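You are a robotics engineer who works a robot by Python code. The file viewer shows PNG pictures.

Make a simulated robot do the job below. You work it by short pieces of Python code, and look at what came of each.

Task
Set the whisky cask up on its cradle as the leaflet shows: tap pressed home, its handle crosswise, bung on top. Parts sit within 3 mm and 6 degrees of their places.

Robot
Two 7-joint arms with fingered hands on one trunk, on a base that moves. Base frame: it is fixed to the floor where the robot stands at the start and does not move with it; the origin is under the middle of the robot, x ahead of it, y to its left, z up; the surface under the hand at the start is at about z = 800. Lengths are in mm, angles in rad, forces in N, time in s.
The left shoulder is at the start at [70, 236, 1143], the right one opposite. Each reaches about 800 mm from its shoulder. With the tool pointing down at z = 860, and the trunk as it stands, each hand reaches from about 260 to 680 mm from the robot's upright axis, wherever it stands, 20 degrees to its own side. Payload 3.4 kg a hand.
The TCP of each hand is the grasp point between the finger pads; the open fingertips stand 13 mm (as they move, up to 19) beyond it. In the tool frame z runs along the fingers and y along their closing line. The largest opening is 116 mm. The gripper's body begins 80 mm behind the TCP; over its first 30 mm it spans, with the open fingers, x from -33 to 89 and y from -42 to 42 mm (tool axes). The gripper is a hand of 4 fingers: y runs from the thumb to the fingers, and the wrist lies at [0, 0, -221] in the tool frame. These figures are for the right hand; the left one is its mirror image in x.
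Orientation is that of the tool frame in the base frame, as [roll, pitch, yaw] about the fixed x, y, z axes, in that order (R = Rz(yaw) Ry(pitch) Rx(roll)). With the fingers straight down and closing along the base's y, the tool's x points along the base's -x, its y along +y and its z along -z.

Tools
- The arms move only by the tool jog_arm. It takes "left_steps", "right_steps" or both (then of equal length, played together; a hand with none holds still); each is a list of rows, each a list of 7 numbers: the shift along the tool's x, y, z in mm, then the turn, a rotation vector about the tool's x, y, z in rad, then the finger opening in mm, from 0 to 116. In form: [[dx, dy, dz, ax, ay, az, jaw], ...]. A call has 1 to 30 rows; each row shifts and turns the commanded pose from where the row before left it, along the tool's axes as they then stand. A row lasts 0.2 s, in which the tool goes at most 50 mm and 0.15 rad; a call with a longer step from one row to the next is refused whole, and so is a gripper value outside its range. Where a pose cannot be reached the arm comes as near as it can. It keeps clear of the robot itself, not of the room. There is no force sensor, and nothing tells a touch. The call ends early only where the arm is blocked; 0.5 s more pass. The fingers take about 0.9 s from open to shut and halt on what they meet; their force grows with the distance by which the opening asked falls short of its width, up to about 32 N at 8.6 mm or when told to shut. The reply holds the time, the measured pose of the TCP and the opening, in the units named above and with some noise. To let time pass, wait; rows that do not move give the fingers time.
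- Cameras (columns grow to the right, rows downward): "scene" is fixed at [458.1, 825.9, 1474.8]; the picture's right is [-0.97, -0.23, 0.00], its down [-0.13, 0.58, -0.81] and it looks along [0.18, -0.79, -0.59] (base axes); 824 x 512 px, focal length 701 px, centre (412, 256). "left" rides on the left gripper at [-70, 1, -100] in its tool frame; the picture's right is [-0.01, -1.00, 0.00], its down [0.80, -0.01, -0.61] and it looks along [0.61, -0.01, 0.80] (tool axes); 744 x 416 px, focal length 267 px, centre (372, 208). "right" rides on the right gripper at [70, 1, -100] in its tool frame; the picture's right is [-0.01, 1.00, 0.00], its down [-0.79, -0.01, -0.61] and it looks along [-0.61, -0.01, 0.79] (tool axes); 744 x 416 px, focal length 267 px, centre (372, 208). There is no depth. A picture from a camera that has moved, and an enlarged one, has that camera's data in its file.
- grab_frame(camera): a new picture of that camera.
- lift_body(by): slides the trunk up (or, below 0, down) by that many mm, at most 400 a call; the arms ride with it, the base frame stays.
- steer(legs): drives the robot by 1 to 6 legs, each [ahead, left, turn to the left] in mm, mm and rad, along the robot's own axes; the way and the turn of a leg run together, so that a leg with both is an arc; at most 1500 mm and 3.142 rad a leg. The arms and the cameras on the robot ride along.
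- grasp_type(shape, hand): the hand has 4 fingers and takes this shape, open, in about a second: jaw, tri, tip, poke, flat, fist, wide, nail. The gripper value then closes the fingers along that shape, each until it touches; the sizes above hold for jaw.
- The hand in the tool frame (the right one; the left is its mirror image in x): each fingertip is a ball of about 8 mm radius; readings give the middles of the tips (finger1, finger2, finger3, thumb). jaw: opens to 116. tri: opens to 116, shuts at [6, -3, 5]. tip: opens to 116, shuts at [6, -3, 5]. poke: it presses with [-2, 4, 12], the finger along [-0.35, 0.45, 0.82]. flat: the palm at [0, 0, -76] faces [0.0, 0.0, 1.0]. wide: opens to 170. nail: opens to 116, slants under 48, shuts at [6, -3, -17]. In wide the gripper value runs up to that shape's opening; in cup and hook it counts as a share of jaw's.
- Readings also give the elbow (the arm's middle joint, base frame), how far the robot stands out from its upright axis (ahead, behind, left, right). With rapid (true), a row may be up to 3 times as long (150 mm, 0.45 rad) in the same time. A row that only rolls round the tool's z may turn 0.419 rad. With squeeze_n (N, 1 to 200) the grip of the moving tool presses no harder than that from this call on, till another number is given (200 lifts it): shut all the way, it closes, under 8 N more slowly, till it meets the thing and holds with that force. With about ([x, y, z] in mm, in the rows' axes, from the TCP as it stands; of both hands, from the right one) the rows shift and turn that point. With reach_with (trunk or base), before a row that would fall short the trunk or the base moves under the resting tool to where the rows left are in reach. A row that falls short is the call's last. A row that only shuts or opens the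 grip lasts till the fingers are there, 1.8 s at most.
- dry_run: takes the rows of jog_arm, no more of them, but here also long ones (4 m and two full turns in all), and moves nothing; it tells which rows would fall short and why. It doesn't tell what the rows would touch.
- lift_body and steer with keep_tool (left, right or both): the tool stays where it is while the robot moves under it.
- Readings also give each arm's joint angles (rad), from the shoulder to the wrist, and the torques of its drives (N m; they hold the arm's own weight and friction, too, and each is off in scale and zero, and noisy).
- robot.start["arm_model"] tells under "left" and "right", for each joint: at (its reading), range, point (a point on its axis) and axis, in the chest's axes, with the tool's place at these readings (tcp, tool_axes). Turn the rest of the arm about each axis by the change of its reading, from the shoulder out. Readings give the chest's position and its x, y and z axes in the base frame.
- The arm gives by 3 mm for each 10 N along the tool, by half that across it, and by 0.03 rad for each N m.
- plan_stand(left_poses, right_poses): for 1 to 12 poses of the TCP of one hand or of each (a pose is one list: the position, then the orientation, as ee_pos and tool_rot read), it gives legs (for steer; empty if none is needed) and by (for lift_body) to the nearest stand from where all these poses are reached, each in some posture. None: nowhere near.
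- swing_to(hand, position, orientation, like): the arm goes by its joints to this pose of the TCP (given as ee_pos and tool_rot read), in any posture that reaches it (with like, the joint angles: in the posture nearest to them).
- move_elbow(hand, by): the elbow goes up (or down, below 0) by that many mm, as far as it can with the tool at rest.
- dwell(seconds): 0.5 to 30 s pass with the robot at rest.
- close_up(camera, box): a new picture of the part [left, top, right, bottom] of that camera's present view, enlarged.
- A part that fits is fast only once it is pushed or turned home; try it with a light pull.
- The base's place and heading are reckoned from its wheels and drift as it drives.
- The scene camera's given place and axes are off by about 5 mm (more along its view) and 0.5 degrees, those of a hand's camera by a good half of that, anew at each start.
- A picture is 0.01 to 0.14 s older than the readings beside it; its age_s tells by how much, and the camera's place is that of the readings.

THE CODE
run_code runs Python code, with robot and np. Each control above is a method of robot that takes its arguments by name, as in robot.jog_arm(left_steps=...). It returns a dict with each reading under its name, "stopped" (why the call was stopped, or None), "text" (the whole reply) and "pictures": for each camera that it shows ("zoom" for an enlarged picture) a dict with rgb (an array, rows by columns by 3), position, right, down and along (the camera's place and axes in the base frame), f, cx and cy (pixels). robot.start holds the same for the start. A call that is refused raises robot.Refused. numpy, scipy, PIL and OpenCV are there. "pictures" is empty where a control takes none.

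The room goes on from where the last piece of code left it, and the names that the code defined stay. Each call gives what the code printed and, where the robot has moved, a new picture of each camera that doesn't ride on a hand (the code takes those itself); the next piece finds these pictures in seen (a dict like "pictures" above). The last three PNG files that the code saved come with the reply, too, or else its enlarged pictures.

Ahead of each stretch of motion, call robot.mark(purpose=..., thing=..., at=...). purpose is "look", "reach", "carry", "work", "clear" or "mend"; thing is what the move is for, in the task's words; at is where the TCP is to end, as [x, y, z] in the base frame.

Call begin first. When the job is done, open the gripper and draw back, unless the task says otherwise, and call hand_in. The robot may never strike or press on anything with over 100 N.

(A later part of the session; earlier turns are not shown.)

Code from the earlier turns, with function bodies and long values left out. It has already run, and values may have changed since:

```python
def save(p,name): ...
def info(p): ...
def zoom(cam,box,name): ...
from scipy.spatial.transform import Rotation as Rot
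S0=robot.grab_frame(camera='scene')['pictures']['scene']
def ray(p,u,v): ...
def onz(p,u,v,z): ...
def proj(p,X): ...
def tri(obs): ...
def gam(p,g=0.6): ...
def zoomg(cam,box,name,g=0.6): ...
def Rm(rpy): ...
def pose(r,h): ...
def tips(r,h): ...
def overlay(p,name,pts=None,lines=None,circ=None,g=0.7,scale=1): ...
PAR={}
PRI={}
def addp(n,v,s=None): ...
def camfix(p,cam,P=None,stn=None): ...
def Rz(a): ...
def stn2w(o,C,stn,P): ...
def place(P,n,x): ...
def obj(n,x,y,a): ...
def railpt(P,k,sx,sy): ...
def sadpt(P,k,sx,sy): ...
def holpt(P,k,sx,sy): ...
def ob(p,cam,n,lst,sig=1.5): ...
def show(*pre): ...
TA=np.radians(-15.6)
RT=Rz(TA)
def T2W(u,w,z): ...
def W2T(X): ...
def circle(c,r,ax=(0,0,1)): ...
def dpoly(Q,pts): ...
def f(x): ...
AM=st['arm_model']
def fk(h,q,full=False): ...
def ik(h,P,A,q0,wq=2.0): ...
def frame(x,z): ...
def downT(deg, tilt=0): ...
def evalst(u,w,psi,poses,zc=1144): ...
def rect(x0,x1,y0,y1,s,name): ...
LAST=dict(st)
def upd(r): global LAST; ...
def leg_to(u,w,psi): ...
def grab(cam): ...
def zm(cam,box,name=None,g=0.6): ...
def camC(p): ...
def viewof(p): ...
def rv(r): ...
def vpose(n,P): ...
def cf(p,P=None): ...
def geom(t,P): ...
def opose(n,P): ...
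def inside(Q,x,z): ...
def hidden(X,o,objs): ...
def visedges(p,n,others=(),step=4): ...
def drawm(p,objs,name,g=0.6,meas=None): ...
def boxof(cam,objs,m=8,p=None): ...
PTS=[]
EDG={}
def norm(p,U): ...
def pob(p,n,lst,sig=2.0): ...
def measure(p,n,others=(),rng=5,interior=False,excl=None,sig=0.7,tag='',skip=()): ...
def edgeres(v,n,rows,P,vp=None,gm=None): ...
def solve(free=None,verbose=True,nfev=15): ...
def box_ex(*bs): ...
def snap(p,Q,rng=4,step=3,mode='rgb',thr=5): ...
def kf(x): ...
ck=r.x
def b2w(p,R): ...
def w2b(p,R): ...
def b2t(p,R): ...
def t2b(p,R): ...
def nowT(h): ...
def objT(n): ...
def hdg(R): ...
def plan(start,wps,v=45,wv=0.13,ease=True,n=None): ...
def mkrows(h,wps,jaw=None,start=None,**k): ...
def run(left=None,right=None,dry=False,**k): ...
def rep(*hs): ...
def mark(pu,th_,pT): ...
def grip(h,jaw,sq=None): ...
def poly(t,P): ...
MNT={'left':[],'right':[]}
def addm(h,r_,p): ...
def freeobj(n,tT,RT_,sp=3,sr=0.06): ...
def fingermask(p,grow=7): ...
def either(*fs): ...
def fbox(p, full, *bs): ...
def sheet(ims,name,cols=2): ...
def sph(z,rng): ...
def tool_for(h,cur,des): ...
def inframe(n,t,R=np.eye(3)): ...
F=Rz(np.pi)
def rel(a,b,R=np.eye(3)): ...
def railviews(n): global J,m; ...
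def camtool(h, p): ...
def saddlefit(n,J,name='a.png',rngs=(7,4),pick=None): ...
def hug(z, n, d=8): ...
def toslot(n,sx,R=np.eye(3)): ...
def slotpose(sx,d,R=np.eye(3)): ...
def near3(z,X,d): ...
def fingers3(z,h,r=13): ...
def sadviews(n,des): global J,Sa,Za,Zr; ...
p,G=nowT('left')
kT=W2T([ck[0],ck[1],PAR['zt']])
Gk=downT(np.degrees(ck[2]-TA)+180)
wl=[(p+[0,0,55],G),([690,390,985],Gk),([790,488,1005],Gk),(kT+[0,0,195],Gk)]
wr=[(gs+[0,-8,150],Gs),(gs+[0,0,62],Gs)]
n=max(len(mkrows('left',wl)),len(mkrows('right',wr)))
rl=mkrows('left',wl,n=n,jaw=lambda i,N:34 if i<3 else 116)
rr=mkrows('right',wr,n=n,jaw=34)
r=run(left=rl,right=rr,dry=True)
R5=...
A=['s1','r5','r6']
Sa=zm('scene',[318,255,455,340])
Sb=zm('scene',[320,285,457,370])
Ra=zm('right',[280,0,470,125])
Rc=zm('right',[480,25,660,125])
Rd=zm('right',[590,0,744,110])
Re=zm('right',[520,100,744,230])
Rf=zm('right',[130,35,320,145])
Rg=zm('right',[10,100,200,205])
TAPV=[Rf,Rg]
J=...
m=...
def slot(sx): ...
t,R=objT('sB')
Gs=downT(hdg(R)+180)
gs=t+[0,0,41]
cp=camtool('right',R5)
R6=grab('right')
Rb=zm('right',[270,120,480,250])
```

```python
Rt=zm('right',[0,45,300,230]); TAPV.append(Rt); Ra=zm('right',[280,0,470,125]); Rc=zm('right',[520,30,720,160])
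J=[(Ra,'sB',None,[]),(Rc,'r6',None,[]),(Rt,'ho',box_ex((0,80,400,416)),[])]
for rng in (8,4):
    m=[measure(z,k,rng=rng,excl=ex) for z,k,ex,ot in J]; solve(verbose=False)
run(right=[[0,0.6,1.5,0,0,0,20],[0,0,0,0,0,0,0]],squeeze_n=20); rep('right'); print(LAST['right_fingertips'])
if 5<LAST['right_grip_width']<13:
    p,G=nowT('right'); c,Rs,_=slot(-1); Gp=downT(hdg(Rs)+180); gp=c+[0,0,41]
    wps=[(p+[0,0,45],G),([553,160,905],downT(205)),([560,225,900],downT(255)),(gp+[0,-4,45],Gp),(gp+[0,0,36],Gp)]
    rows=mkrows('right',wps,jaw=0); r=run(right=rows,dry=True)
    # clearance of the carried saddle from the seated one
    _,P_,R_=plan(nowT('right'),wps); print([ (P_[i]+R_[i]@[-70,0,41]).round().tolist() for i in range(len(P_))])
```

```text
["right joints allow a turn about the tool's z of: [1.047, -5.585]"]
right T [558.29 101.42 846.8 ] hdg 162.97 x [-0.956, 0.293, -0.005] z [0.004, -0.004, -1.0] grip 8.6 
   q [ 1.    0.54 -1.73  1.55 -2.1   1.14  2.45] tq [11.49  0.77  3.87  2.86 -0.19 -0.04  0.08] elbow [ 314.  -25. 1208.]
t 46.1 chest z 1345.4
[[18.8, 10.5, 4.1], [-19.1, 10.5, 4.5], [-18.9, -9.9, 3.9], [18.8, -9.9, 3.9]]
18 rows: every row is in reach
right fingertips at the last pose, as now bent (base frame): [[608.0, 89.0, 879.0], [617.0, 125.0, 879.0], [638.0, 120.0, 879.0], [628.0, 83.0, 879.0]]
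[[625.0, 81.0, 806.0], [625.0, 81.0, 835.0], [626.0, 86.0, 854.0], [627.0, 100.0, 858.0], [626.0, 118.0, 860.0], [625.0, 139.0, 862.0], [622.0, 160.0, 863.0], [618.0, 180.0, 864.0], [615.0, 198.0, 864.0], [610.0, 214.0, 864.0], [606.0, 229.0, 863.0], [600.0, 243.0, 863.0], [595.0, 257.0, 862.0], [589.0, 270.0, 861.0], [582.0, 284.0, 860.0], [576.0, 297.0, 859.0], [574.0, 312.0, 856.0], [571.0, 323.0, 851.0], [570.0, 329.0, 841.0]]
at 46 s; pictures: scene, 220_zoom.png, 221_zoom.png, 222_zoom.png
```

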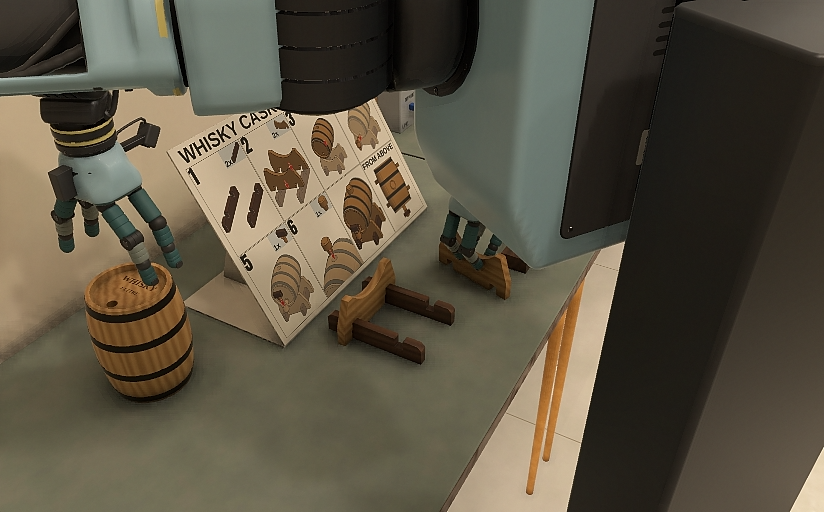

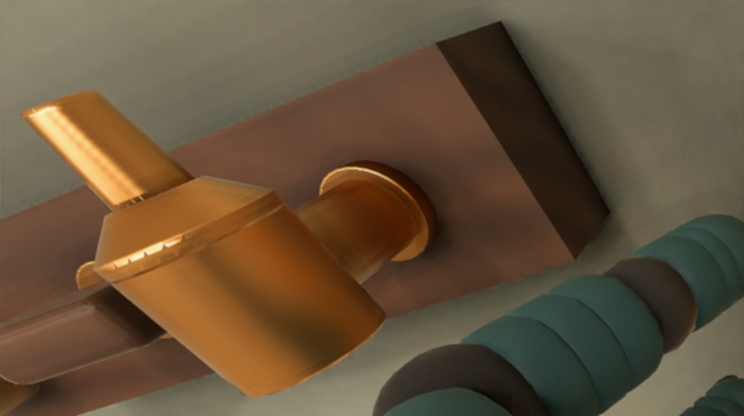

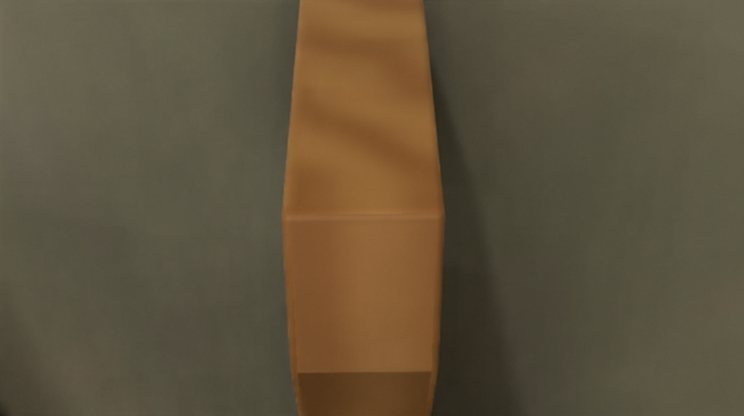

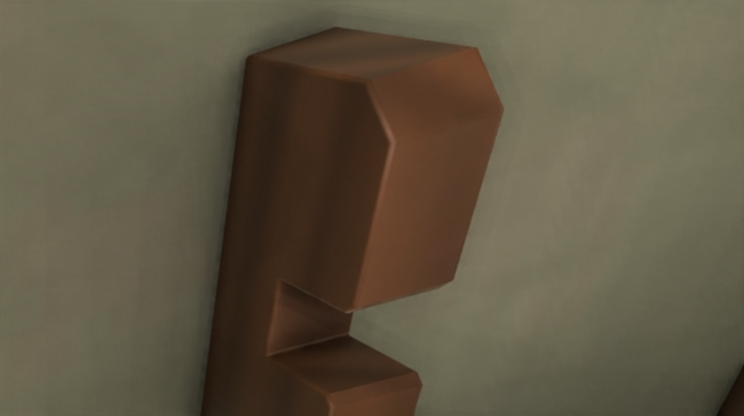

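```python
mark('carry','second saddle',gp); run(right=rows); rep('right'); R7=grab('right'); addm('right',LAST,R7)
p,G=camtool('right',R7); freeobj('sm',p-[0,0,40.5],Rz(np.radians(hdg(G)+180)))
A=['sm','s1','r5','r6']
Za=zm('right',[270,0,490,130]); Zc=zm('right',[290,230,460,325]); Zd=zm('right',[90,0,320,130]); Ze=zm('right',[400,0,630,130]); Sa=zm('scene',[355,265,492,370])
sheet([drawm(R7,A,None),drawm(Za,A,None),drawm(Zc,A,None),drawm(Sa,A,None)],'a.png')
```

```text
["right joints allow a turn about the tool's z of: [2.443, -4.014]"]
right T [570.49 260.33 883.5 ] hdg -89.65 x [0.006, -1.0, -0.005] z [0.002, 0.005, -1.0] grip 8.6 
   q [ 1.18  0.17 -1.94  1.62 -2.01  1.19  1.03] tq [10.62 -1.21  4.    2.27 -0.24 -0.1   0.03] elbow [ 402.   32. 1228.]
t 50.3 chest z 1343.1
at 50 s; pictures: scene, a.png
```

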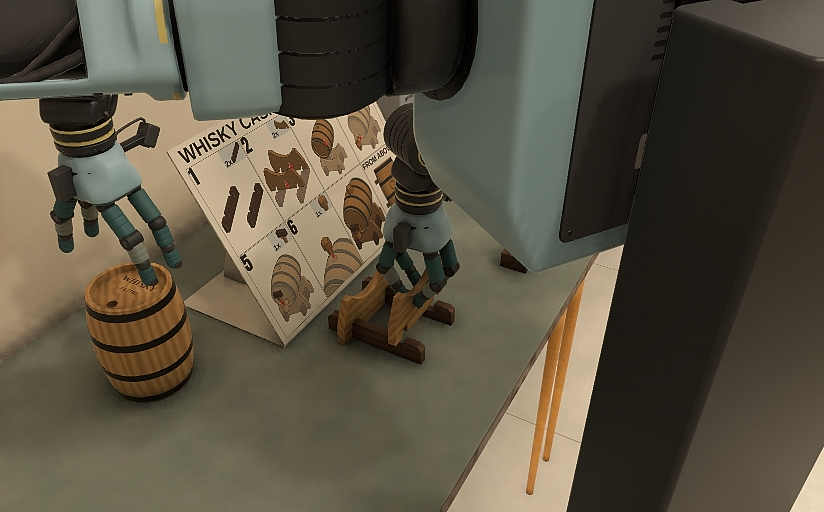

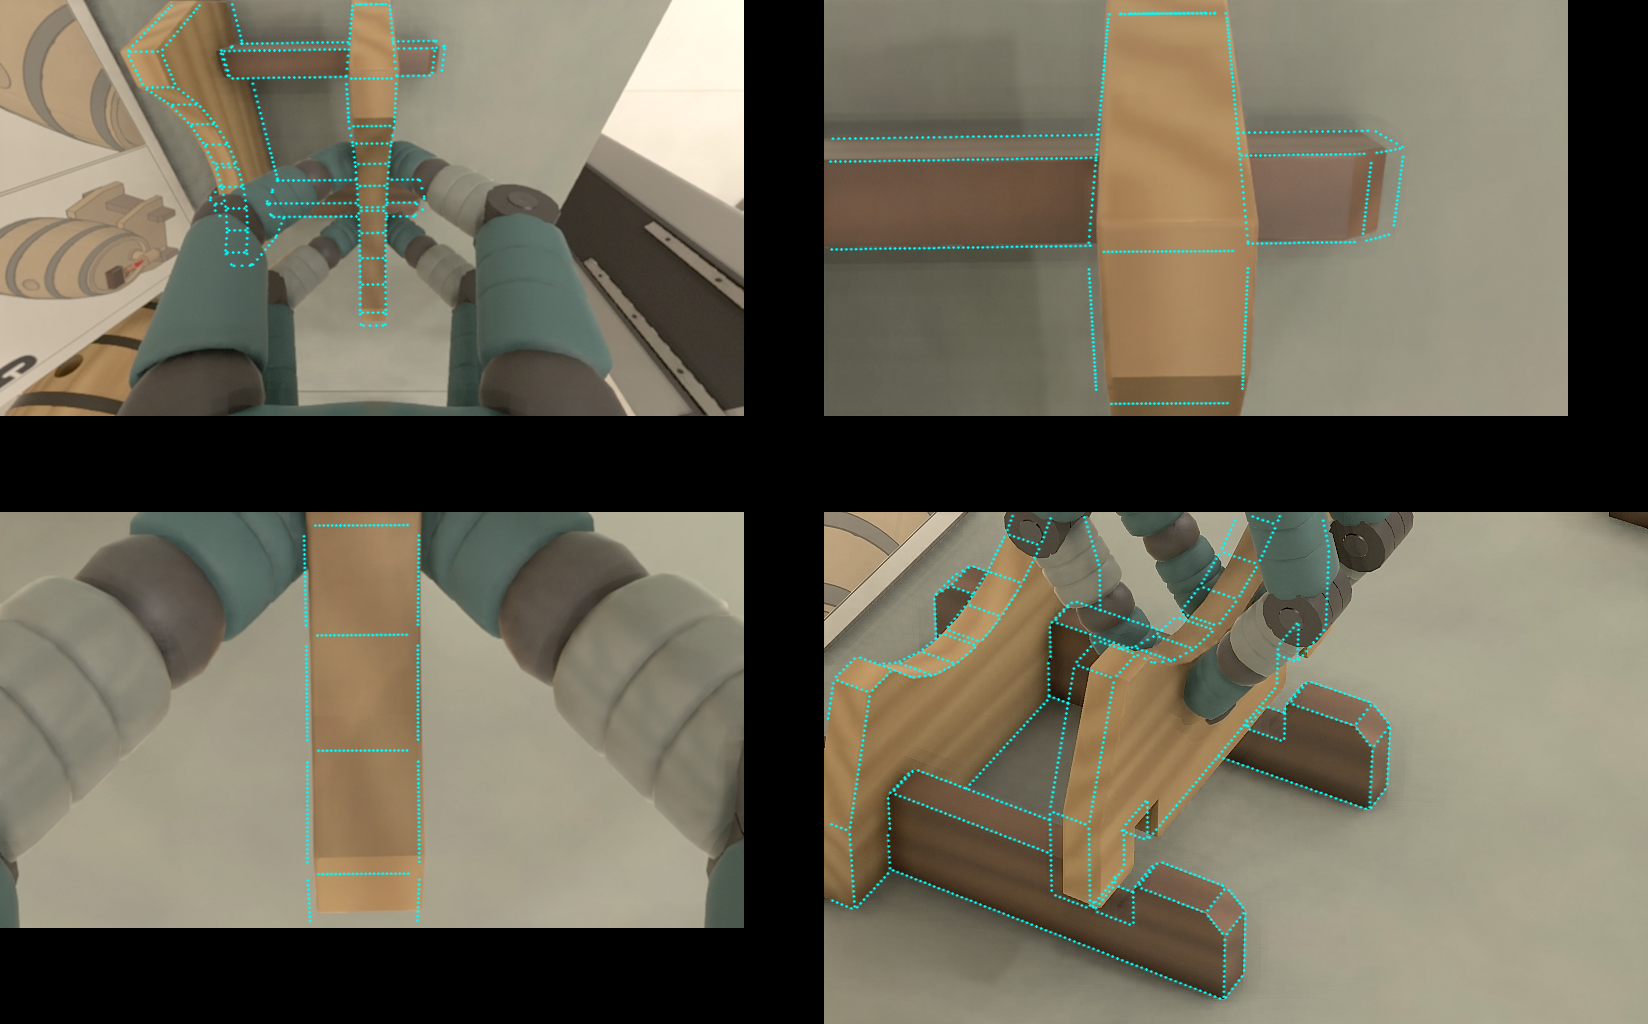

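```python
for n in list(PRI):
    if n[0]=='v' and '_t' in n: PRI[n]=(0,0.8)
n0=len(PTS)
pob(Za,'sm',[('to',-1,-1,1098-824,222),('to',-1,1,1258-824,222),('ti',-1,1,1249-824,376),('ti',-1,-1,1106-824,377)],3)
pob(Zc,'sm',[('to',1,-1,317,911-512),('to',1,1,422,911-512)],3)
pob(Sa,'sm',[('bot',1,-1,1062-824,892-512),('bot',1,1,1101-824,906-512),('to',1,-1,1090-824,668-512),('ni',1,1,1157-824,800-512)],3)
pob(Za,'r6',[('bev0',-1,-1,1386-824,151),('bev0',-1,1,1378-824,231)],3)
solve(free=('sm_',viewof(Za)+'_')); del PTS[n0:]
def sadR(n,rngs):
    global J
    A=[n,'s1','r5','r6']
    J=[(Za,n,None,A,True),(Zc,n,fingermask(Zc),A,True),(Sa,n,fingers3(Sa,'right'),A,False),(Ze,'r6',hug(Ze,n,14),A,False),(Za,'r6',hug(Za,n,14),A,False),(Zd,'s1',None,A,False),(Zd,'r6',None,A,False)]
    saddlefit(n,J,pick=[0,3,5,2],rngs=rngs); print(toslot(n,-1))
    p,G=camtool('right',Za); t,Q=objT(n); print('in hand',G.T@(t-p),np.degrees(Rot.from_matrix(G.T@Q@F@np.diag([1,-1,-1.])).as_rotvec()))
sadR('sm',(8,5,4))
```

```text
rms 0.61 []
Traceback (most recent call last):
  File "code54", line 16, in <module>
    sadR('sm',(8,5,4))
    ~~~~^^^^^^^^^^^^^^
  File "code54", line 13, in sadR
    J=[(Za,n,None,A,True),(Zc,n,fingermask(Zc),A,True),(Sa,n,fingers3(Sa,'right'),A,False),(Ze,'r6',hug(Ze,n,14),A,False),(Za,'r6',hug(Za,n,14),A,False),(Zd,'s1',None,A,False),(Zd,'r6',None,A,False)]
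                                                                                                    ~~~^^^^^^^^^
  File "code43", line 15, in hug
    U=np.concatenate([E['U'] for E in visedges(z,n,step=3)])
ValueError: need at least one array to concatenate
at 50 s; pictures: none, as the robot has not moved
```

```python
def hug(z,n,d=8):
    U=np.concatenate([E['U'] for E in visedges(z,n,step=3)]+[np.array([[-999.,-999]])])
    return lambda V: np.min(np.linalg.norm(V[:,None]-U[None],axis=2),1)<d
sadR('sm',(8,5,4))
```

```text
rms 0.45 [('v26', 'r6', 13, 0.07), ('v26', 'r5', 16, 0.13), ('v26', 'ho', 19, 0.29), ('v26', 'ho', 14, 0.12), ('v27', 'sB', 24, 0.18), ('v27', 'r6', 46, 0.11), ('v27', 'ho', 19, 0.14), ('v28', 'sm', 33, 0.2), ('v28', 'sm', 18, 0.35), ('v2', 'sm', 31, 0.11), ('v28', 'r6', 16, 0.1), ('v28', 'r6', 23, 0.14), ('v28', 's1', 26, 0.15), ('v28', 'r6', 18, 0.29)]
(array([-0.35,  0.72, 36.55]), array([-1.13,  0.36, -0.06]), np.float64(90.54551113850715))
in hand [ 2.37 -0.02 41.34] [1.13 0.57 0.04]
at 50 s; pictures: a.png
```

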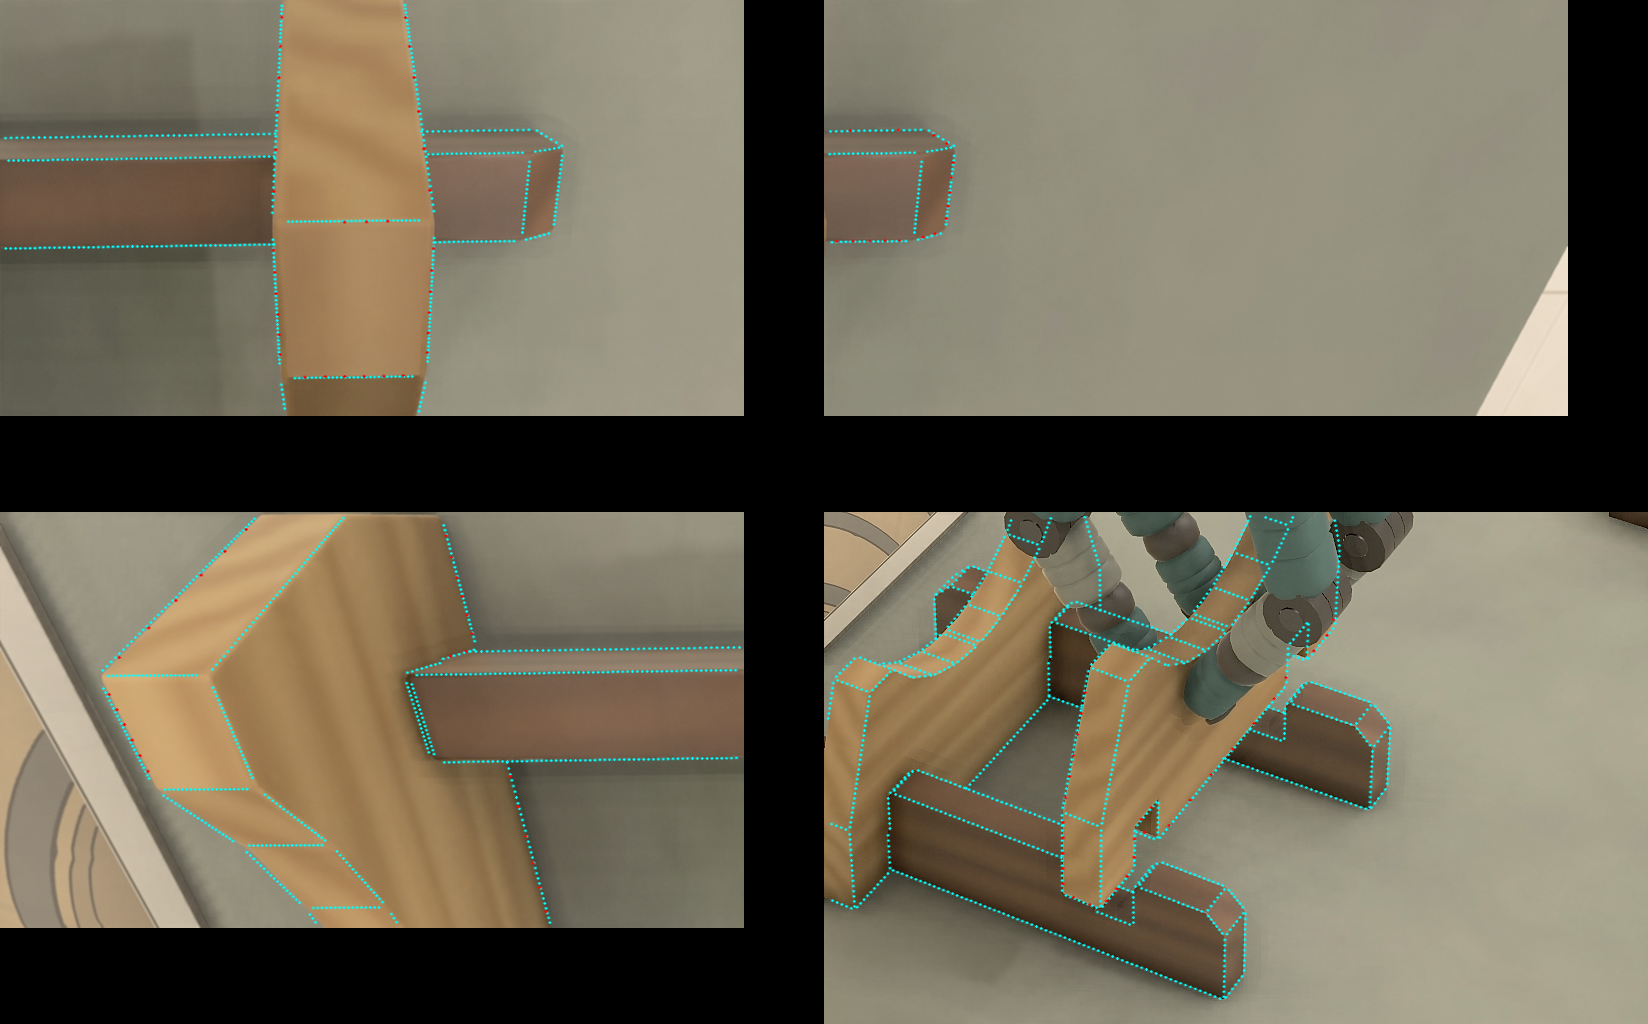

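```python
cur=objT('sm'); d1=slotpose(-1,[-0.05,0.1,32.5]); d2=slotpose(-1,[-0.05,0.1,18])
r1_=mkrows('right',[tool_for('right',cur,d1)],n=2,ease=False); r2_=mkrows('right',[tool_for('right',cur,d2)],start=tool_for('right',cur,d1),n=3,ease=False)
mark('work','second saddle',gp); run(right=r1_+r2_); rep('right')
def viewR(n,des):
    global Za,Zc,Zd,Ze,Sa
    freeobj(n,*des); R_=grab('right'); addm('right',LAST,R_)
    Za=zm('right',[270,0,490,130]); Zc=zm('right',[290,230,460,325]); Zd=zm('right',[70,0,310,135]); Ze=zm('right',[380,0,560,115]); Sa=zm('scene',[355,270,492,370])
    sadR(n,(14,8,4))
viewR('sn',d2)
```

```text
["right joints allow a turn about the tool's z of: [2.618, -4.014]"]
right T [573.25 259.62 865.  ] hdg -89.76 x [0.004, -1.0, -0.01] z [-0.023, 0.01, -1.0] grip 8.9 
   q [ 1.15  0.14 -1.95  1.54 -2.    1.16  0.98] tq [10.73 -2.07  3.87  1.27 -0.24 -0.19 -0.04] elbow [ 402.   44. 1218.]
t 51.8 chest z 1343.1
rms 0.45 [('v28', 'sm', 33, 0.29), ('v28', 'sm', 18, 0.27), ('v2', 'sm', 31, 0.09), ('v28', 'r6', 16, 0.09), ('v28', 'r6', 23, 0.23), ('v28', 's1', 26, 0.13), ('v28', 'r6', 18, 0.23), ('v29', 'sn', 33, 0.34), ('v29', 'sn', 18, 0.31), ('v2', 'sn', 30, 0.16), ('v29', 'r6', 19, 0.38), ('v29', 'r6', 26, 0.3), ('v29', 's1', 37, 0.16), ('v29', 'r6', 12, 0.42)]
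(array([-1.17,  0.08, 18.87]), array([ 0.39,  0.09, -0.28]), np.float64(90.57449520697301))
in hand [ 2.55  0.4  41.26] [0.9  0.72 0.04]
at 52 s; pictures: scene, a.png
```

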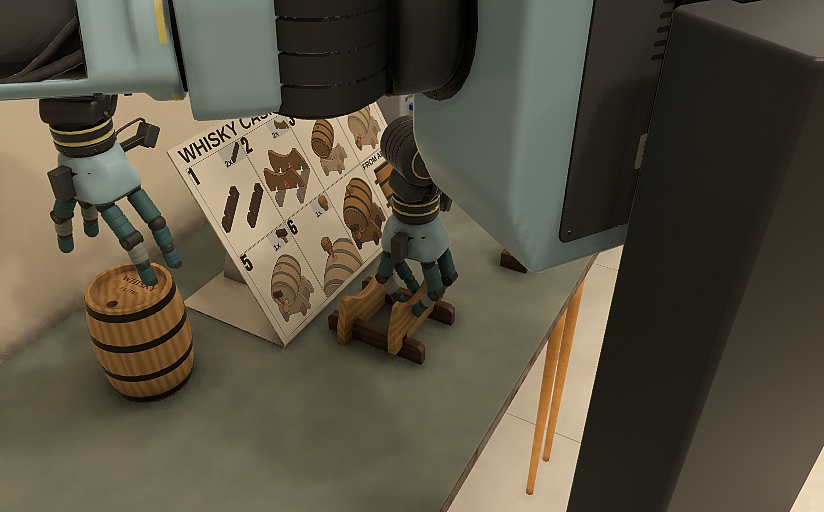

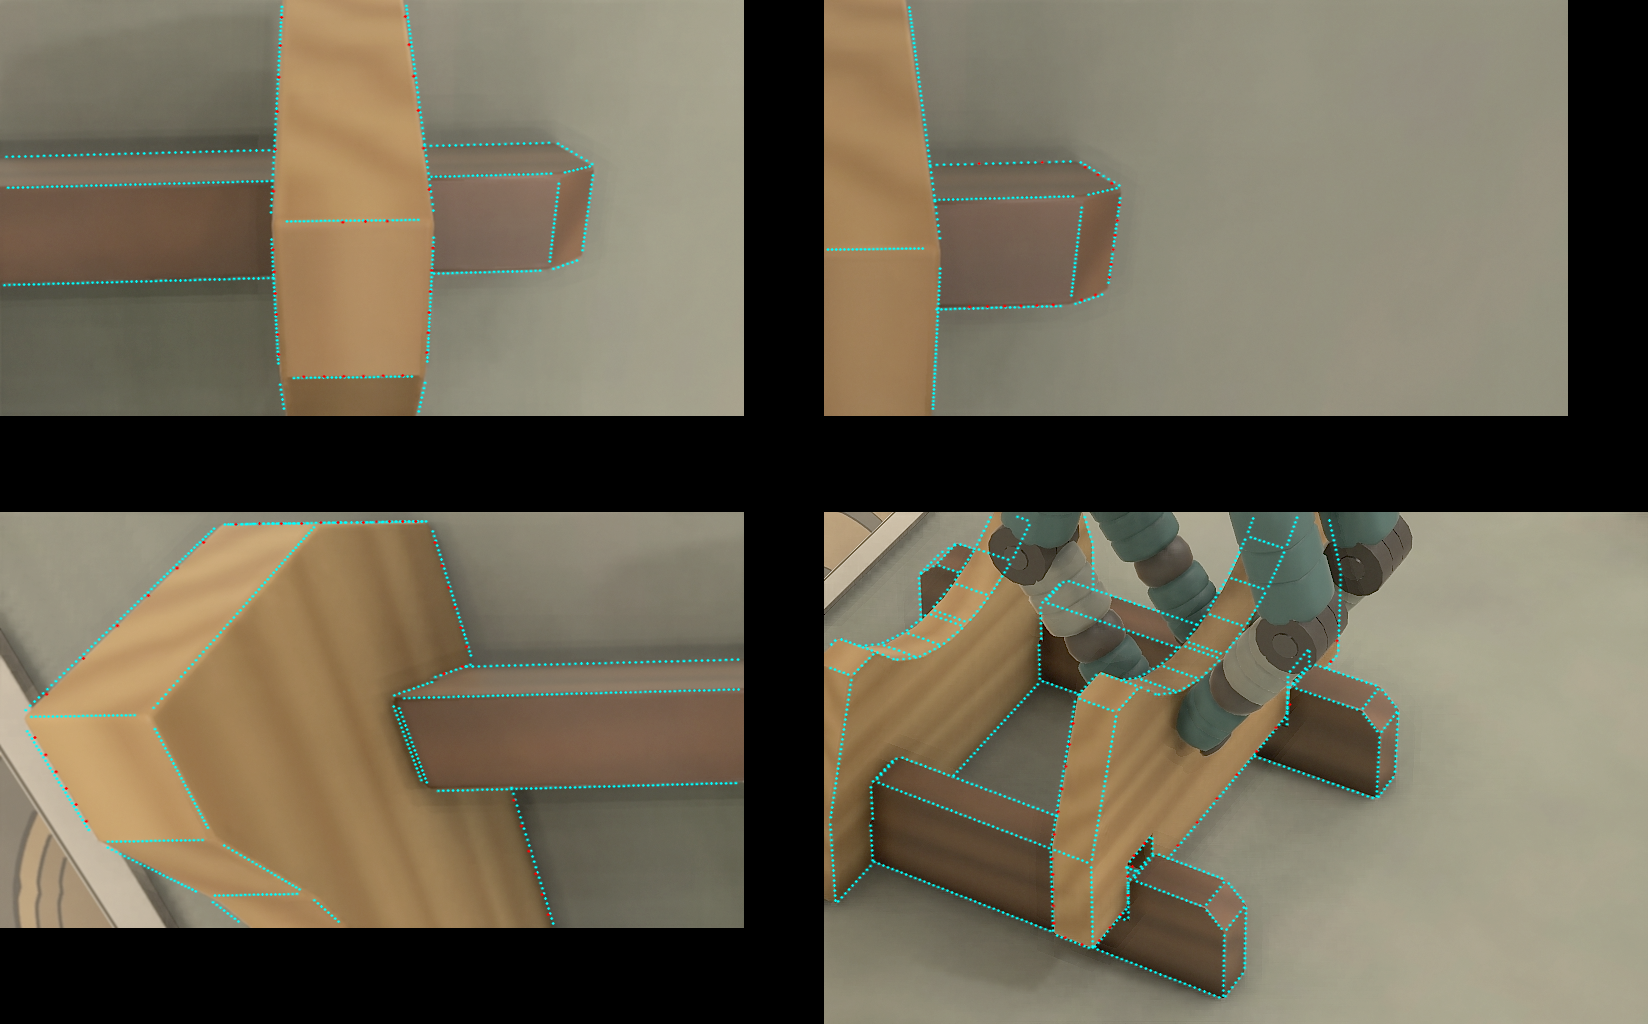

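```python
cur=objT('sn'); d1=slotpose(-1,[-0.1,0.05,16.8]); d1=(d1[0],Rot.from_rotvec(0.6*Rot.from_matrix(d1[1]@cur[1].T).as_rotvec()).as_matrix()@cur[1])
run(right=mkrows('right',[tool_for('right',cur,d1)],n=1,ease=False)); rep('right'); viewR('so',d1)
```

```text
["right joints allow a turn about the tool's z of: [2.618, -4.014]"]
right T [573.28 259.68 862.4 ] hdg -89.31 x [0.012, -1.0, -0.011] z [-0.015, 0.011, -1.0] grip 8.9 
   q [ 1.14  0.14 -1.95  1.54 -2.    1.15  0.97] tq [10.57 -1.81  3.94  2.17 -0.21 -0.1  -0.05] elbow [ 399.   42. 1219.]
t 52.5 chest z 1343.1
rms 0.45 [('v29', 'sn', 33, 0.26), ('v29', 'sn', 18, 0.28), ('v2', 'sn', 30, 0.17), ('v29', 'r6', 19, 0.32), ('v29', 'r6', 26, 0.28), ('v29', 's1', 37, 0.13), ('v29', 'r6', 12, 0.34), ('v30', 'so', 33, 0.31), ('v30', 'so', 18, 0.28), ('v2', 'so', 28, 0.15), ('v30', 'r6', 19, 0.25), ('v30', 'r6', 26, 0.22), ('v30', 's1', 26, 0.16), ('v30', 'r6', 13, 0.34)]
(array([-0.42, -0.32, 15.76]), array([ 0.05, -0.03,  0.19]), np.float64(90.59281589649838))
in hand [ 2.31  0.47 41.32] [0.9  0.67 0.06]
at 52 s; pictures: scene, a.png
```

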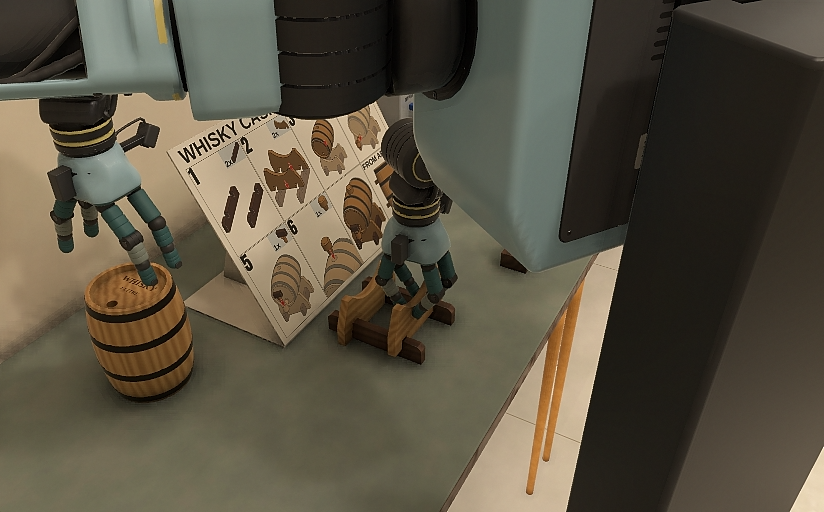

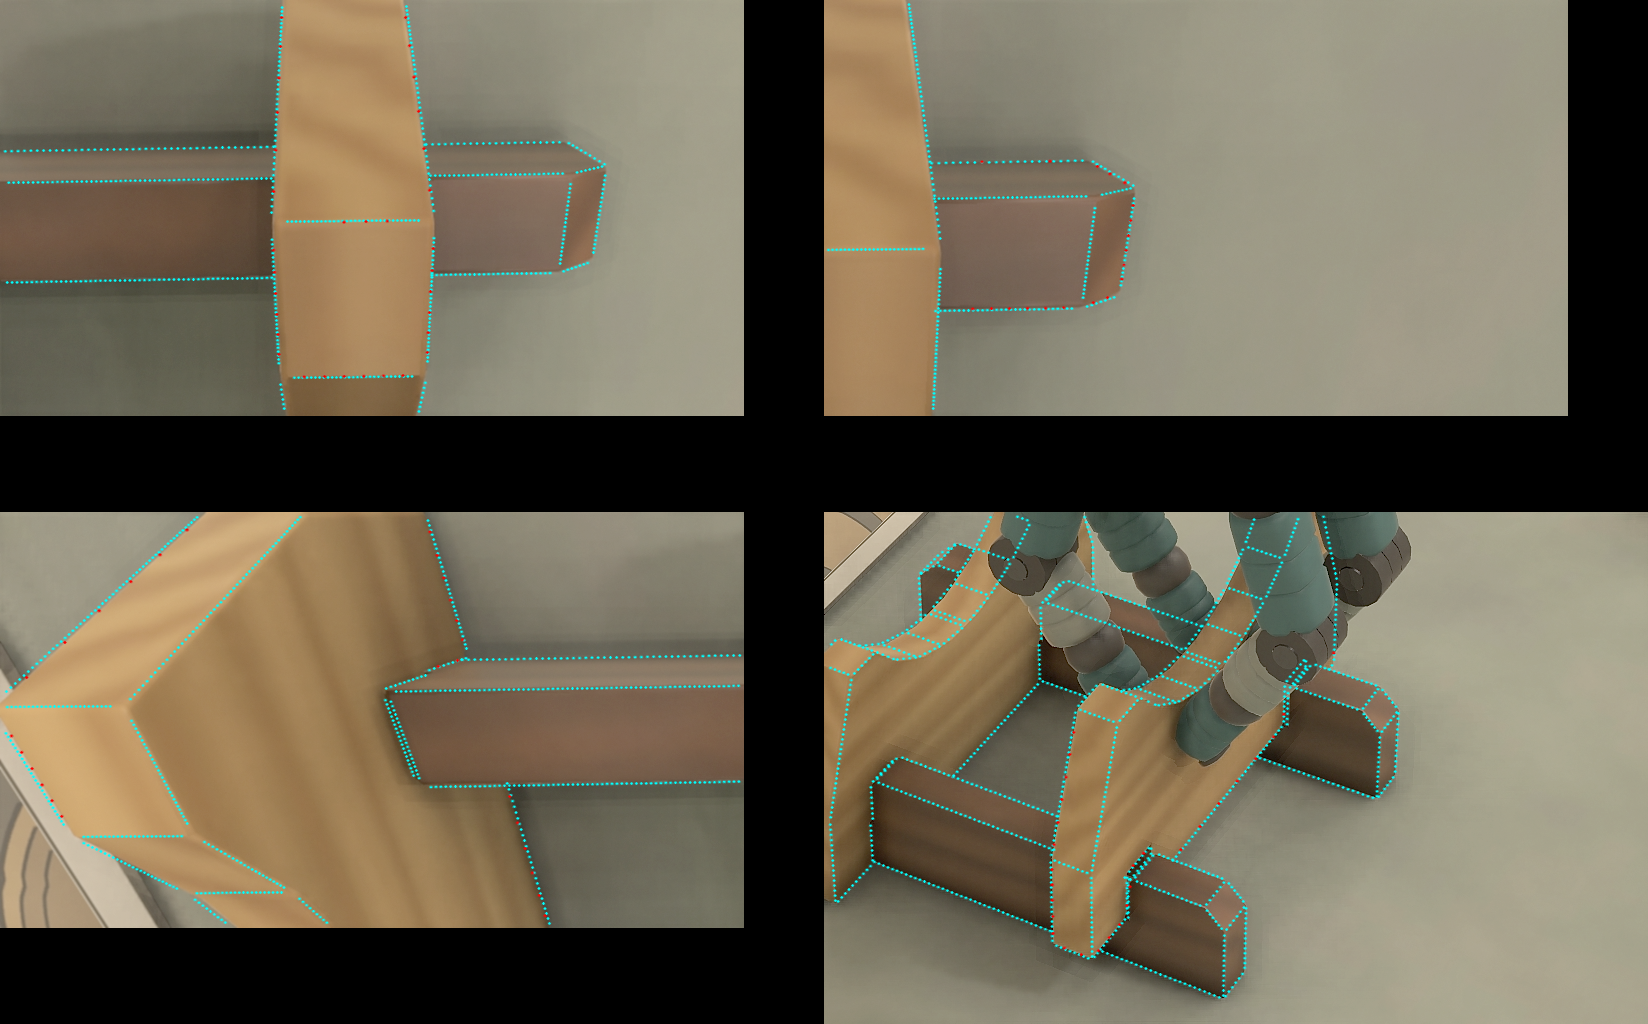

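```python
cur=objT('so'); d1=(slotpose(-1,[0.05,0,15.6])[0],cur[1]); d2=(slotpose(-1,[0.15,0,11.3])[0],cur[1])
r1_=mkrows('right',[tool_for('right',cur,d1)],n=1,ease=False); r2_=mkrows('right',[tool_for('right',cur,d2)],start=tool_for('right',cur,d1),n=3,ease=False)
run(right=r1_+r2_); rep('right'); viewR('sp',d2)
```

```text
["right joints allow a turn about the tool's z of: [2.618, -4.014]"]
right T [571.09 259.81 859.  ] hdg -89.26 x [0.013, -1.0, -0.013] z [-0.015, 0.013, -1.0] grip 8.9 
   q [ 1.13  0.14 -1.96  1.53 -2.01  1.15  0.97] tq [10.08 -2.95  3.51  2.04 -0.12 -0.06  0.01] elbow [ 400.   44. 1218.]
t 53.6 chest z 1343.0
rms 0.46 [('v30', 'so', 33, 0.34), ('v30', 'so', 18, 0.25), ('v2', 'so', 28, 0.27), ('v30', 'r6', 19, 0.28), ('v30', 'r6', 26, 0.28), ('v30', 's1', 26, 0.24), ('v30', 'r6', 13, 0.3), ('v31', 'sp', 33, 0.22), ('v31', 'sp', 18, 0.37), ('v2', 'sp', 24, 0.57), ('v31', 'r6', 19, 0.24), ('v31', 'r6', 28, 0.29), ('v31', 's1', 21, 0.63), ('v31', 'r6', 15, 0.75)]
(array([ 0.06,  0.25, 11.66]), array([-0.46, -0.35,  0.46]), np.float64(90.5654444282969))
in hand [ 1.79 -0.11 41.62] [1.42 0.43 0.24]
at 54 s; pictures: scene, a.png
```

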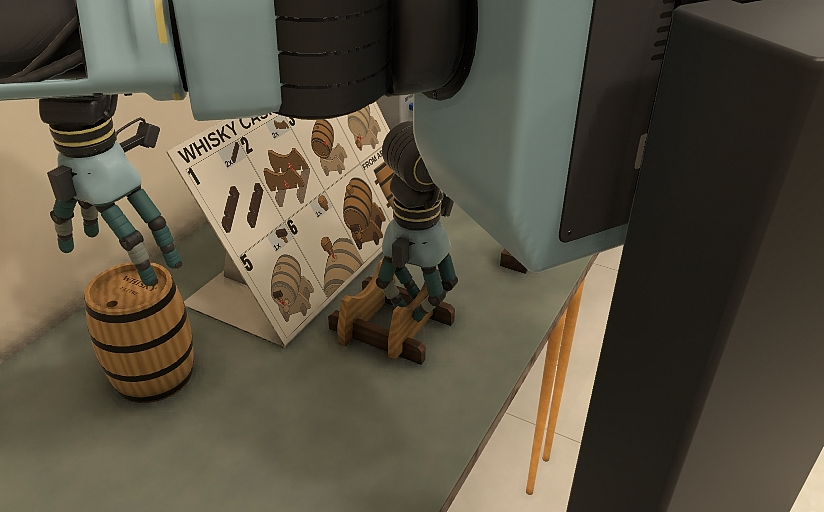

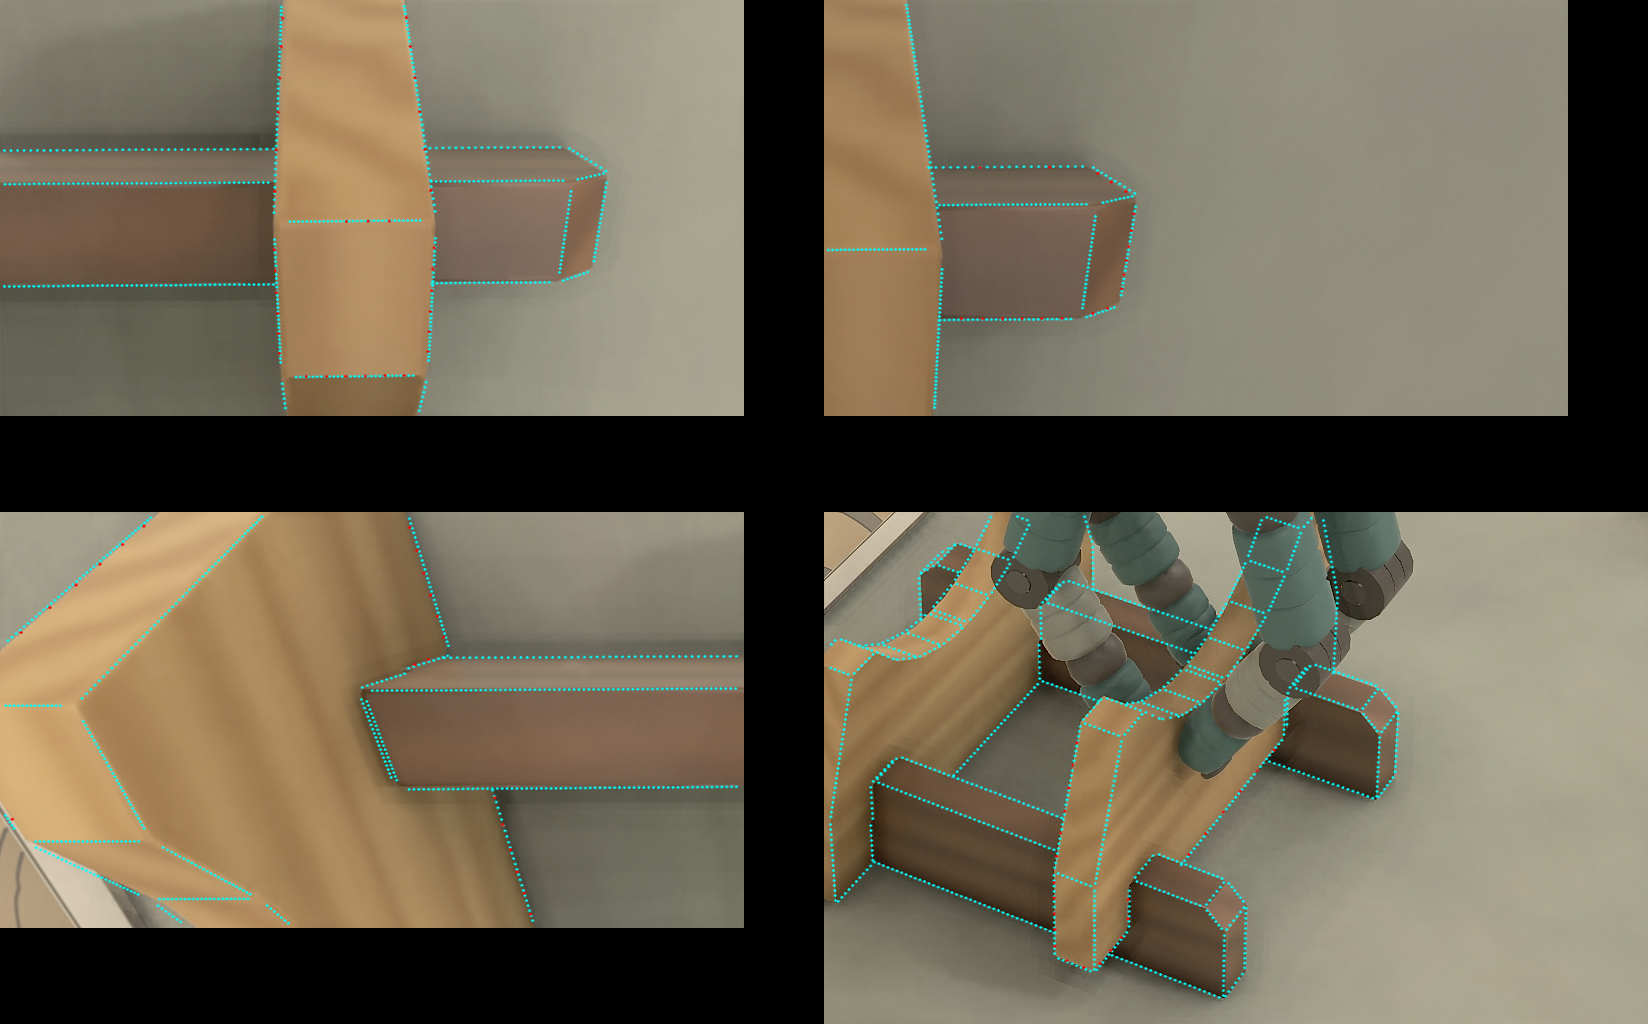

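```python
cur=objT('sp'); d2=(slotpose(-1,[0.05,0.1,-1.8])[0],cur[1])
for k in [k for k,v in EDG.items() if v[0] in ('v31','v23','v24') or k[1] in ('sp','sk')]: EDG.pop(k)
run(right=mkrows('right',[tool_for('right',cur,d2)],n=4,ease=False)); rep('right')
c,Rs,_=slot(-1); w_=RT@c; obj('s2',w_[0],w_[1],np.radians(hdg(Rs))+TA)
Sa=zm('scene',[325,262,480,375]); drawm(Sa,['s1','s2','r5','r6'],'a.png');
```

```text
["right joints allow a turn about the tool's z of: [2.618, -4.014]"]
right T [572.84 260.75 846.  ] hdg -89.37 x [0.011, -1.0, -0.011] z [-0.013, 0.011, -1.0] grip 8.9 
   q [ 1.11  0.13 -1.97  1.49 -2.02  1.12  0.96] tq [ 9.41 -2.03  3.06  0.94 -0.24 -0.06 -0.01] elbow [ 401.   50. 1211.]
t 54.9 chest z 1343.0
at 55 s; pictures: scene, a.png
```

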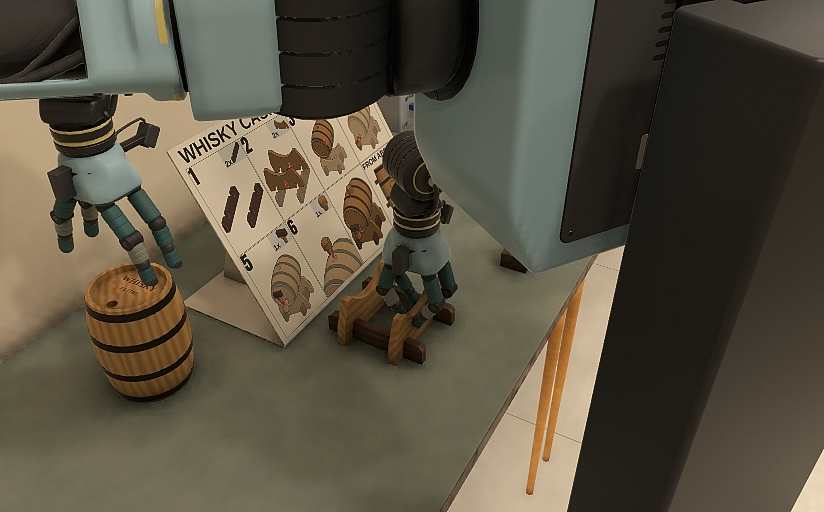

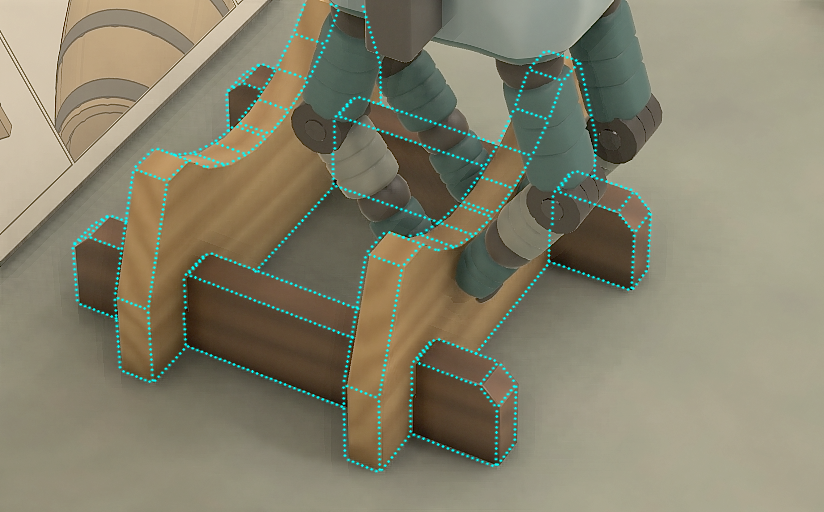

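```python
s0=cf(S0); s0b=dict(s0); s0b['position']=s0['position']+[0,0,80]
x,y,hd=LAST['robot x, y, heading']; bw,Rb=b2w(np.array([x,y,0]),Rz(hd)); print('base T',W2T(bw),hdg(RT.T@Rb))
for a,b in [((523,363),(535,270)),((418,250),(418,140))]:
    X,e=tri([(s0b,*a),(s0,*b)]); print('torso',Rb.T@(X-bw)-[0,0,1343],e)
def pitchT(deg):  # tool z pitched down by deg from +u ; camera on top for the left hand (tool x down)
    a=np.radians(deg); return frame([-np.sin(a),0,-np.cos(a)],[np.cos(a),0,-np.sin(a)])
def pitchR(deg):
    a=np.radians(deg); return frame([np.sin(a),0,np.cos(a)],[np.cos(a),0,-np.sin(a)])
PB=[('carry','left',[640,420,1000],downT(120)),('c45','left',[560,330,1000],pitchT(45)),('put','left',[570,259,908],pitchT(0)),('back','left',[510,259,915],pitchT(0)),('hold','left',[645,259,912],pitchT(90)),
('tap','right',[511,19,867],pitchR(90)),('t45','right',[470,150,920],pitchR(45)),('tapin0','right',[470,259,881],pitchR(0)),('tapin20','right',[470,259,881],pitchR(20)),('handle','right',[511,-41,850],pitchR(60)),('hin','right',[509,259,930],pitchR(60)),('bung','right',[511,-101,845],pitchR(90)),('bin','right',[610,259,1000],pitchR(90))]
def evalst(u,w,psi,poses,zc=1144,q0=None):
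    Rb=Rz(np.radians(psi)); c=np.array([u,w,zc]); q={h:np.array(LAST[h+'_joint angles']) for h in AM}
    for n,h,p,A in poses:
        qq,e=ik(h,Rb.T@(np.array(p)-c),Rb.T@A,q[h]); q[h]=qq; _,_,pts=fk(h,qq,True)
        print(f'{n:8s}{h:6s} err {e:5.1f} q',qq,'elbow(rob)',pts[3].round(),'wrist(rob)',pts[5].round(),'reach',np.linalg.norm(pts[5]-pts[1]).round())
for s in [(110,200,0,1220),(90,220,5,1200)]:
    print(s); evalst(*s[:3],PB,zc=s[3])
def bpose(p,R):
    p,R=t2b(p,R); return [float(v) for v in np.r_[p,Rot.from_matrix(R).as_euler('xyz')]]
r=robot.plan_stand(left_poses=[bpose(p,A) for n,h,p,A in PB if h=='left'],right_poses=[bpose(p,A) for n,h,p,A in PB if h=='right']); print({k:v for k,v in r.items() if k!='pictures'})
```

```text
base T [279.12 423.58   0.  ] -33.445635687289034
torso [ -47.32  144.33 -131.05] [0.14, 0.14]
torso [ 11.95 196.26 -56.26] [0.41, 0.41]
(110, 200, 0, 1220)
carry   left   err   0.0 q [ 1.78  0.73 -1.87  1.49 -1.4   1.43 -1.9 ] elbow(rob) [285. 398.  39.] wrist(rob) [530. 220.   1.] reach 464.0
c45     left   err   0.1 q [ 1.38  0.9  -1.65  2.42 -2.61  1.51  0.02] elbow(rob) [256. 431. -38.] wrist(rob) [294. 130. -63.] reach 259.0
put     left   err  42.9 q [ 1.55 -0.19 -2.57  1.86 -2.86  1.96  1.1 ] elbow(rob) [332. 169. -30.] wrist(rob) [ 236.   21. -278.] reach 391.0
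back    left   err  49.0 q [ 1.56 -0.2  -2.57  2.   -2.86  2.01  1.12] elbow(rob) [331. 167. -25.] wrist(rob) [ 202.   33. -266.] reach 362.0
hold    left   err   0.1 q [ 1.38  0.28 -1.56  1.2  -1.73  1.46 -0.64] elbow(rob) [332. 284. -50.] wrist(rob) [535.  59. -87.] reach 508.0
tap     right  err   0.0 q [ 1.5   0.88 -1.92  1.99 -1.78  1.23 -0.42] elbow(rob) [ 261. -429.  -24.] wrist(rob) [ 401. -181. -132.] reach 364.0
t45     right  err   0.0 q [ 1.32  0.42 -1.99  2.37 -2.8   1.76  0.47] elbow(rob) [ 316. -325.  -75.] wrist(rob) [ 203.  -50. -143.] reach 272.0
tapin0  right  err  48.4 q [ 1.33 -0.4  -2.53  1.69 -2.86  2.01  1.01] elbow(rob) [ 299. -114.  -80.] wrist(rob) [ 167.   44. -305.] reach 426.0
tapin20 right  err   0.0 q [ 1.36 -0.36 -2.38  1.8  -2.76  1.92  0.94] elbow(rob) [ 306. -122.  -72.] wrist(rob) [ 152.   59. -263.] reach 405.0
handle  right  err   0.1 q [ 1.82  1.05 -2.57  2.31 -2.72  0.93  0.19] elbow(rob) [ 217. -466.   14.] wrist(rob) [ 290. -241. -178.] reach 286.0
hin     right  err   0.0 q [ 1.67  0.03 -1.95  1.9  -2.11  1.37  0.44] elbow(rob) [ 340. -219.   17.] wrist(rob) [288.  59. -98.] reach 382.0
bung    right  err   0.0 q [ 1.61  1.16 -2.12  1.94 -1.75  1.09 -0.75] elbow(rob) [ 199. -477.   -9.] wrist(rob) [ 401. -301. -154.] reach 374.0
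bin     right  err   0.1 q [ 1.69 -0.04 -1.76  1.08 -1.37  1.46 -0.47] elbow(rob) [ 337. -197.   29.] wrist(rob) [500.  59.   1.] reach 525.0
(90, 220, 5, 1200)
carry   left   err   0.0 q [ 1.76  0.46 -1.81  1.22 -1.36  1.48 -1.98] elbow(rob) [321. 332.  42.] wrist(rob) [565. 151.  21.] reach 506.0
c45     left   err   0.1 q [ 1.37  0.68 -1.54  2.25 -2.54  1.52 -0.08] elbow(rob) [293. 386. -45.] wrist(rob) [322.  82. -43.] reach 301.0
put     left   err  27.4 q [ 1.62 -0.29 -2.57  1.78 -2.86  1.83  1.07] elbow(rob) [325. 142. -11.] wrist(rob) [ 257.   -6. -269.] reach 409.0
back    left   err  18.4 q [ 1.59 -0.32 -2.57  1.93 -2.86  2.01  1.11] elbow(rob) [321. 134. -18.] wrist(rob) [ 201.    7. -268.] reach 377.0
hold    left   err   0.1 q [ 1.39 -0.03 -1.48  0.82 -1.77  1.52 -0.81] elbow(rob) [335. 199. -46.] wrist(rob) [556. -10. -67.] reach 552.0
tap     right  err   0.0 q [ 1.49  1.07 -1.85  2.03 -1.76  1.28 -0.49] elbow(rob) [ 220. -464.  -19.] wrist(rob) [ 402. -237. -112.] reach 354.0
t45     right  err   0.0 q [ 1.31  0.65 -1.92  2.48 -2.82  1.76  0.4 ] elbow(rob) [ 291. -380.  -69.] wrist(rob) [ 217.  -89. -123.] reach 244.0
tapin0  right  err  40.0 q [ 1.44 -0.4  -2.57  1.74 -2.73  2.01  1.12] elbow(rob) [ 307. -115.  -56.] wrist(rob) [ 188.   28. -298.] reach 417.0
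tapin20 right  err   0.0 q [ 1.52 -0.28 -2.4   1.95 -2.64  1.92  1.07] elbow(rob) [ 322. -142.  -34.] wrist(rob) [ 175.   24. -243.] reach 372.0
handle  right  err   0.1 q [ 1.9   1.38 -2.57  2.35 -2.64  0.93 -0.08] elbow(rob) [ 138. -502.   -0.] wrist(rob) [ 286. -287. -158.] reach 276.0
hin     right  err   0.0 q [ 1.73  0.22 -1.95  2.02 -2.09  1.38  0.43] elbow(rob) [ 337. -271.   33.] wrist(rob) [311.  12. -78.] reach 357.0
bung    right  err   0.0 q [ 1.65  1.35 -2.09  1.95 -1.73  1.16 -0.85] elbow(rob) [ 153. -497.   -7.] wrist(rob) [ 391. -356. -134.] reach 371.0
bin     right  err   0.1 q [ 1.74  0.15 -1.76  1.19 -1.35  1.48 -0.47] elbow(rob) [ 338. -249.   42.] wrist(rob) [521.  -7.  21.] reach 510.0
solution.py:74: UserWarning: Gimbal lock detected. Setting third angle to zero since it is not possible to uniquely determine all angles.
{'stopped': None, 'text': 'legs: [[0.0, -150.0, 0.0], [0.0, 0.0, 0.262]]\nby: 0.0', 'legs': [[0.0, -150.0, 0.0], [0.0, 0.0, 0.262]], 'by': 0.0}
at 55 s; pictures: scene
```

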